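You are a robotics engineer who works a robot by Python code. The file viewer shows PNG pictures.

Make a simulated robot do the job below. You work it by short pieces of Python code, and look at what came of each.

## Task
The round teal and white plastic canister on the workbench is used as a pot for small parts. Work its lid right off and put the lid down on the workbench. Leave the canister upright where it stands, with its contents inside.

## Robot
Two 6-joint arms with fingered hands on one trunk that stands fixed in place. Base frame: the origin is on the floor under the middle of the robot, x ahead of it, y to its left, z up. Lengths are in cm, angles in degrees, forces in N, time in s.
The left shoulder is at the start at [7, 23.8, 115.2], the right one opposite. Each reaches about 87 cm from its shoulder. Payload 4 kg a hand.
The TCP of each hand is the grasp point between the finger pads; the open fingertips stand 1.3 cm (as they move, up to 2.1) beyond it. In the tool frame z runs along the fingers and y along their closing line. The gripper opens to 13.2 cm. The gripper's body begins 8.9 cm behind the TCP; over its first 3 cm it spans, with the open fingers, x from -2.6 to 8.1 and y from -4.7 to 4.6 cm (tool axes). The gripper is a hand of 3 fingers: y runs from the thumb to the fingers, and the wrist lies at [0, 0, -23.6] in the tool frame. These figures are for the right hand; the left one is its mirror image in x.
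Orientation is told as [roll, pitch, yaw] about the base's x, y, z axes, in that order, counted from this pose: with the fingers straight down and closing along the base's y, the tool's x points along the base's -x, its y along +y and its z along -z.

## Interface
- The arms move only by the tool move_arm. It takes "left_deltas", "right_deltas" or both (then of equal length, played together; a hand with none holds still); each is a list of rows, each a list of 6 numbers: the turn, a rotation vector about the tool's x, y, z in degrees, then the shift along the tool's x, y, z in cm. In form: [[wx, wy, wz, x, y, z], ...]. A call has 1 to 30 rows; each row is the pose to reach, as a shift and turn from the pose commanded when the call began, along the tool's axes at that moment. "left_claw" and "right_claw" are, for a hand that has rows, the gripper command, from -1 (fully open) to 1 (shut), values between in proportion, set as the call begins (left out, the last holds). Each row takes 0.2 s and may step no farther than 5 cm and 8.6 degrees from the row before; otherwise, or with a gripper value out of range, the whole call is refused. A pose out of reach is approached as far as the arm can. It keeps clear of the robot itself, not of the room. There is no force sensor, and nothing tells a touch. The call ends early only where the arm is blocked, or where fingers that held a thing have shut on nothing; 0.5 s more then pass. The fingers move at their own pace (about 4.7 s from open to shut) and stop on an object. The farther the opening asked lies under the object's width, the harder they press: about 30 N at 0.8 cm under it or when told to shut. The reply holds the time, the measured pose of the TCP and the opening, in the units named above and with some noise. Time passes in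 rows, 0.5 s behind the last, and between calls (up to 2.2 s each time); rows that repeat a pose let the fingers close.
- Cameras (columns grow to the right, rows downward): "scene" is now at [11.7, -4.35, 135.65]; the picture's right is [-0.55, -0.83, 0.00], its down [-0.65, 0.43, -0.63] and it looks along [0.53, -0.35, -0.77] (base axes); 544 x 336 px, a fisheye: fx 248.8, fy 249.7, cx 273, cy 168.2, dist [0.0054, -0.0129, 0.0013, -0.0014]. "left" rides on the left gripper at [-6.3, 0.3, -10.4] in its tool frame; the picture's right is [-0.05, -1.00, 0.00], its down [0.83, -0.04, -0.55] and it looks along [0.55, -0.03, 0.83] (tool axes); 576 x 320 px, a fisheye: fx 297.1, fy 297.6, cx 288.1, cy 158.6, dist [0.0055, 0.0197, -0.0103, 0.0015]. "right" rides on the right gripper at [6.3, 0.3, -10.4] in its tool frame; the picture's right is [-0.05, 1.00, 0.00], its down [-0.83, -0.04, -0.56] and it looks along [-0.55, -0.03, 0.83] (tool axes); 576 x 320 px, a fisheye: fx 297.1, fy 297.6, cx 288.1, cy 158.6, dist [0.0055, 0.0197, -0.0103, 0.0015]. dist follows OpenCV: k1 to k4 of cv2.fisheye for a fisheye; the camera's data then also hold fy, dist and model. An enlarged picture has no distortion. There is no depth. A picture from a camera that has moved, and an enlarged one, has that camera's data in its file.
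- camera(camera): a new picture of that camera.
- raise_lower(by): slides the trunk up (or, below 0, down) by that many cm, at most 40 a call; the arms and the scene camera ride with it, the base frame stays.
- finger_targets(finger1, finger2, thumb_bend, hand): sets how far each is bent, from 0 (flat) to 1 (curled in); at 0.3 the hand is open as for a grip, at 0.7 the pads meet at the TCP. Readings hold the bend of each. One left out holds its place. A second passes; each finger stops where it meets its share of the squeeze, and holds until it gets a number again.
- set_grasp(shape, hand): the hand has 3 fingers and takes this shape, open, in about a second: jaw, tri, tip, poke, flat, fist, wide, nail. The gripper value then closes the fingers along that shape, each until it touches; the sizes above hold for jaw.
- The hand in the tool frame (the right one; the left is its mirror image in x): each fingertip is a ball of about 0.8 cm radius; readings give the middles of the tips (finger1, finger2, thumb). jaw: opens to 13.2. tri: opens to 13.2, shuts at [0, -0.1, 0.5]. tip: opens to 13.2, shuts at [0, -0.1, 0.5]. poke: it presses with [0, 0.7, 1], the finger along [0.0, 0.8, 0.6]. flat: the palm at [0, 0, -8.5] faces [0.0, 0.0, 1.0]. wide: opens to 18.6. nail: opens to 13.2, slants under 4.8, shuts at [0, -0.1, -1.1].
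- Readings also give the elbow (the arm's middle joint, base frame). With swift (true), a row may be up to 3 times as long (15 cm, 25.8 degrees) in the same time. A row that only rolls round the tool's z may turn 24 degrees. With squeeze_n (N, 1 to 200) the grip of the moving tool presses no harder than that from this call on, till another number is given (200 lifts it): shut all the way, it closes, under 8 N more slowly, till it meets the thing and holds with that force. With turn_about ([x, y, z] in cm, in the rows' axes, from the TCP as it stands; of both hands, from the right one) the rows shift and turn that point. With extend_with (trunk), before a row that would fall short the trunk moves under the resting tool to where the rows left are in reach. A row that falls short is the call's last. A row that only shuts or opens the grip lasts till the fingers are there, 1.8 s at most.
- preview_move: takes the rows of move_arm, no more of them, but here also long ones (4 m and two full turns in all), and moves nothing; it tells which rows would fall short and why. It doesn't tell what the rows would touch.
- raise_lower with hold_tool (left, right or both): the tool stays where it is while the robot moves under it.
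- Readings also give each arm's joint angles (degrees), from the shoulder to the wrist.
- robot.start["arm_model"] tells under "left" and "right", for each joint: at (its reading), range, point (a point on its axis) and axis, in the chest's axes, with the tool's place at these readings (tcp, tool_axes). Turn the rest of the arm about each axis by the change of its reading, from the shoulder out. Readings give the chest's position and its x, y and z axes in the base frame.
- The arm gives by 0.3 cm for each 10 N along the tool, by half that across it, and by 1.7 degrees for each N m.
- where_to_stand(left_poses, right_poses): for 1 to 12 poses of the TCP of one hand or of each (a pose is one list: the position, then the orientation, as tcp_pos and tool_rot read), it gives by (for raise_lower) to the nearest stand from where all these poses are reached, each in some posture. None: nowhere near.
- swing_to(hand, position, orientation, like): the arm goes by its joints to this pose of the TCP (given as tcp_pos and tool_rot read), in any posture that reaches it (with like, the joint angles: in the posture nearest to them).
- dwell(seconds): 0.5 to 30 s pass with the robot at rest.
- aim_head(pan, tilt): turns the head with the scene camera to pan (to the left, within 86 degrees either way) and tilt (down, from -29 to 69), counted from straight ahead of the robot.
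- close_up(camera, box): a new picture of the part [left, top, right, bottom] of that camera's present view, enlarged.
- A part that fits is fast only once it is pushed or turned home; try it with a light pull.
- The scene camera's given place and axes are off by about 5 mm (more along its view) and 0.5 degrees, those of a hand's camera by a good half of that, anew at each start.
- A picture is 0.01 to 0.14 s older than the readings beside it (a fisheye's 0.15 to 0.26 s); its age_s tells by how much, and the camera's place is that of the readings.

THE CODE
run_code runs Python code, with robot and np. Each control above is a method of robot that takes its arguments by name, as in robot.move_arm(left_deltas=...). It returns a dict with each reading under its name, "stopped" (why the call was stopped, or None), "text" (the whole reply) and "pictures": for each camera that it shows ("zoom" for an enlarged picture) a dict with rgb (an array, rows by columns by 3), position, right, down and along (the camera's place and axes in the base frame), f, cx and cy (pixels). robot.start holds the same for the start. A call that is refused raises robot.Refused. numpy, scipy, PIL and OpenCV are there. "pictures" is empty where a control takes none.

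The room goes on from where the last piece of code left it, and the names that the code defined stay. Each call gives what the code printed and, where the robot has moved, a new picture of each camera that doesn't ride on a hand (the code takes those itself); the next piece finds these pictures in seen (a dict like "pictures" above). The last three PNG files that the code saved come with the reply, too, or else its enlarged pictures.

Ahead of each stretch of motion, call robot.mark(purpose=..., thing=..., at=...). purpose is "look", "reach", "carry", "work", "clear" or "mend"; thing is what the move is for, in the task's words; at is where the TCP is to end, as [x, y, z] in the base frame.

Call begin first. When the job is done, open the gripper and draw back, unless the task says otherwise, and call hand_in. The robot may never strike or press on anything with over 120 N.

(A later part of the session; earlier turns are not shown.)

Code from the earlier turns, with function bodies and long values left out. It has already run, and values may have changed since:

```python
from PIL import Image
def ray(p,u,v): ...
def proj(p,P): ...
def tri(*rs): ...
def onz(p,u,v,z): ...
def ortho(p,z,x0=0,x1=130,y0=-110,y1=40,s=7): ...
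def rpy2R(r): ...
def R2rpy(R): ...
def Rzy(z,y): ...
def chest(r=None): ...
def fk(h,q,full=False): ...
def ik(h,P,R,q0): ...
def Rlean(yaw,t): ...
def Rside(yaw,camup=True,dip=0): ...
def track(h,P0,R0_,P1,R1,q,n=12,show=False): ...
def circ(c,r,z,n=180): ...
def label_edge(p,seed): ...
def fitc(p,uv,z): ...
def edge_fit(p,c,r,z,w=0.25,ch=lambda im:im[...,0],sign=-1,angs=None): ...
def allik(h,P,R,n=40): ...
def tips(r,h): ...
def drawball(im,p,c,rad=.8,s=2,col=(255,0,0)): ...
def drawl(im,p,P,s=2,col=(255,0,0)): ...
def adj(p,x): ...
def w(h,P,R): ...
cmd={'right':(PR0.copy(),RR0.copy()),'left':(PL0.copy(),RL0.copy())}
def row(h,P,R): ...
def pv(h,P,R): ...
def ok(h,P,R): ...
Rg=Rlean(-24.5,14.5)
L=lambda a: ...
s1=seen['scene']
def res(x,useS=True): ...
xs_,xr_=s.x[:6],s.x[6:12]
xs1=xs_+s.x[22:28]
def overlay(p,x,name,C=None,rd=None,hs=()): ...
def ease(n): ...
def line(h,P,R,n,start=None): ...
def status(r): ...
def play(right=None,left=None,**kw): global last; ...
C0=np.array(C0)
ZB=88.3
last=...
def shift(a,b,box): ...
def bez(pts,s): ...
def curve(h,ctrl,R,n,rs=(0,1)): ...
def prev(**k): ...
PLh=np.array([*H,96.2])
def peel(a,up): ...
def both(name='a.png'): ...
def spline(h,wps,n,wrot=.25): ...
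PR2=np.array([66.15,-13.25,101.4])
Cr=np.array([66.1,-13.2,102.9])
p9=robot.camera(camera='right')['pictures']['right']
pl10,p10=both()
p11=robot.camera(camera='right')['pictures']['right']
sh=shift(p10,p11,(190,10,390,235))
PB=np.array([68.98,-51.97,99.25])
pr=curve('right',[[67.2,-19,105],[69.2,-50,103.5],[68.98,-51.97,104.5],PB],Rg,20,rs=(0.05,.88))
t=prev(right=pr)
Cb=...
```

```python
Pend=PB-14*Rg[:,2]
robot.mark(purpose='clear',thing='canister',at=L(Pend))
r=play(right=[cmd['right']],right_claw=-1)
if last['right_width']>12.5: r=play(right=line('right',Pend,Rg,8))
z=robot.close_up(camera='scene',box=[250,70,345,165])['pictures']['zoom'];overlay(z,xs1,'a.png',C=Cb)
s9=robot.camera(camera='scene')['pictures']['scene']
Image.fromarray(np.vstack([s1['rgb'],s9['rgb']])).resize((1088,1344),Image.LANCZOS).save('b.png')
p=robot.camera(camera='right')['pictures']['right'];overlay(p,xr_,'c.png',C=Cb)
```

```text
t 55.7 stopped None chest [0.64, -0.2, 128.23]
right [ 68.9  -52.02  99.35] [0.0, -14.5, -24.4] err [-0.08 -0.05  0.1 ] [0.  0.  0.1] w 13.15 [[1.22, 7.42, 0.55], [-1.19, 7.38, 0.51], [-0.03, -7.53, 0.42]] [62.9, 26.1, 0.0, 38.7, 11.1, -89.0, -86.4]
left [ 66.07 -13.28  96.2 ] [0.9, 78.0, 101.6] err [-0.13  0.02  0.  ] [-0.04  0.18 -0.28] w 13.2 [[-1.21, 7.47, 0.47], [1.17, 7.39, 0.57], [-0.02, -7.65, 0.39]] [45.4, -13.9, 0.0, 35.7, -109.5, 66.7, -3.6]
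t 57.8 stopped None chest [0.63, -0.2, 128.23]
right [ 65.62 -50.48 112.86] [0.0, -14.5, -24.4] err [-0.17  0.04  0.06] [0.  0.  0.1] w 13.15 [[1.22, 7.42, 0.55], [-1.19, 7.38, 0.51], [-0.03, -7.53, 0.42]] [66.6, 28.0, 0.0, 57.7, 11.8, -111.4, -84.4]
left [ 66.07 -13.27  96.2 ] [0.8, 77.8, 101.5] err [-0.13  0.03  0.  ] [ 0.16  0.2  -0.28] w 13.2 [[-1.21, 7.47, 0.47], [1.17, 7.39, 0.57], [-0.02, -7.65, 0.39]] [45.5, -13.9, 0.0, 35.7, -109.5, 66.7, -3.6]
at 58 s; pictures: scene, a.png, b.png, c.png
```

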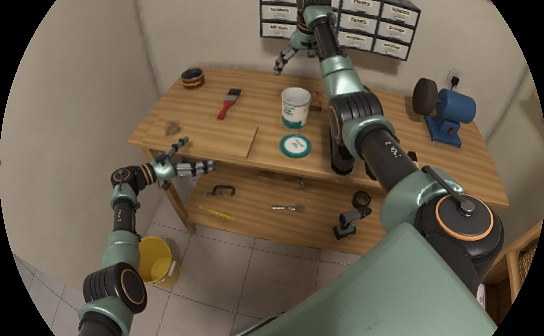

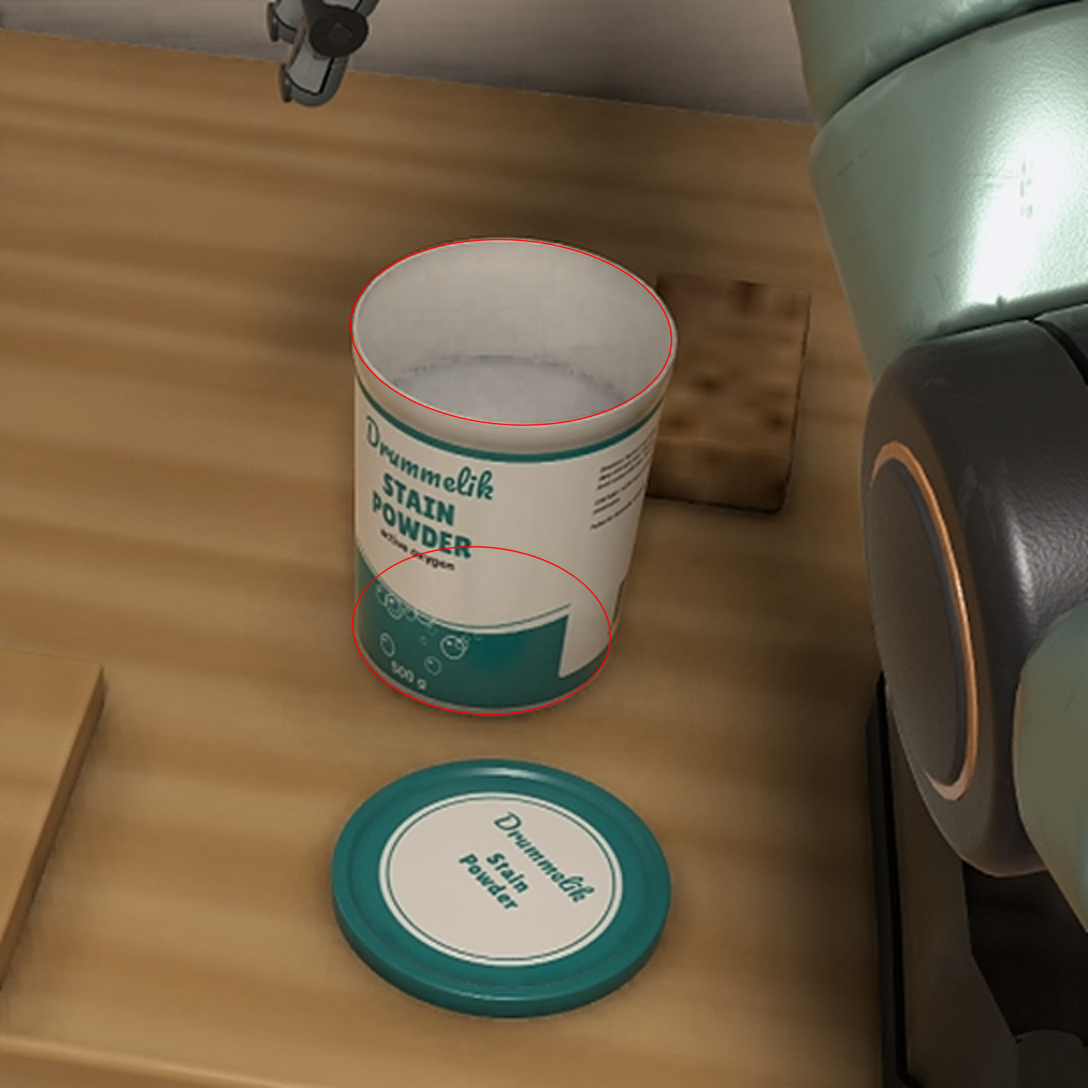

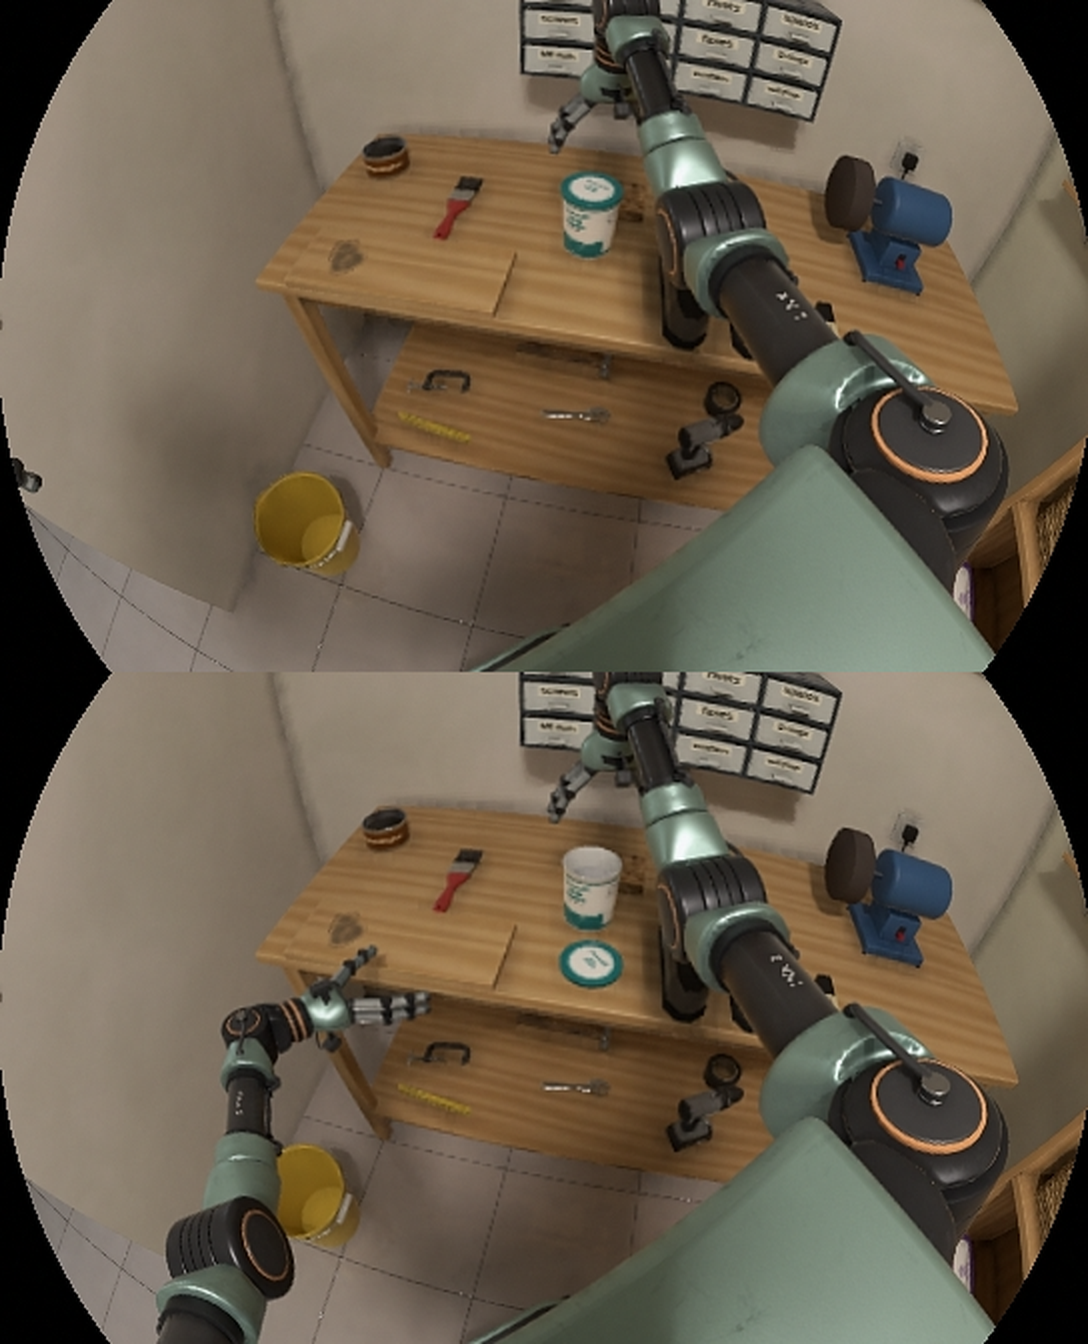

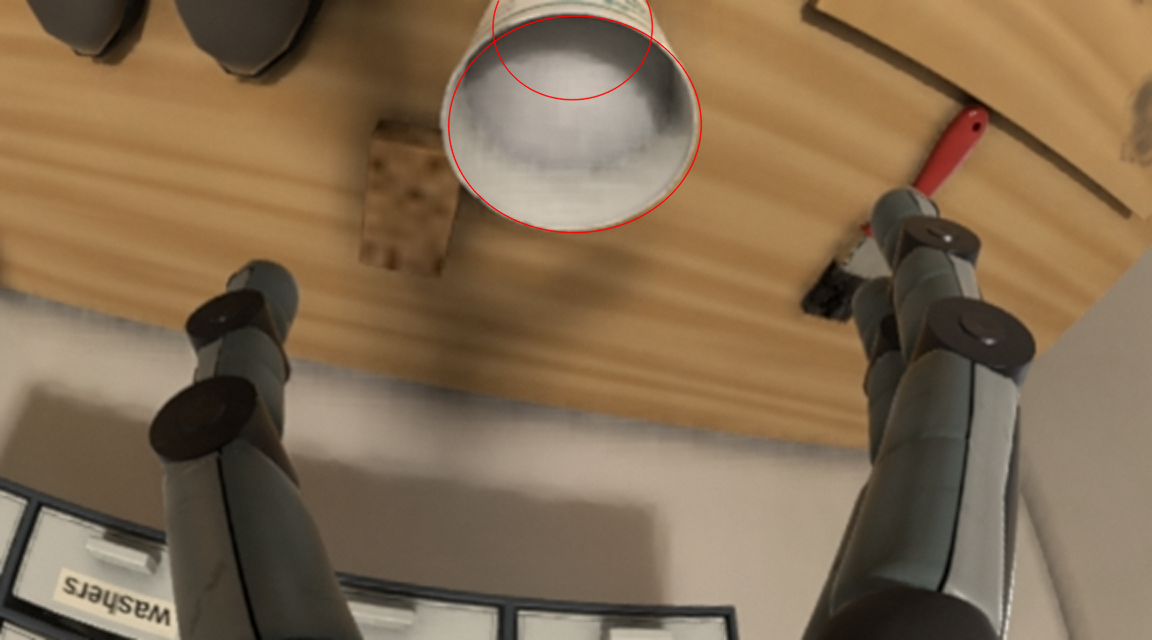

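Request:
hand_in()

```text
Handed in.
```

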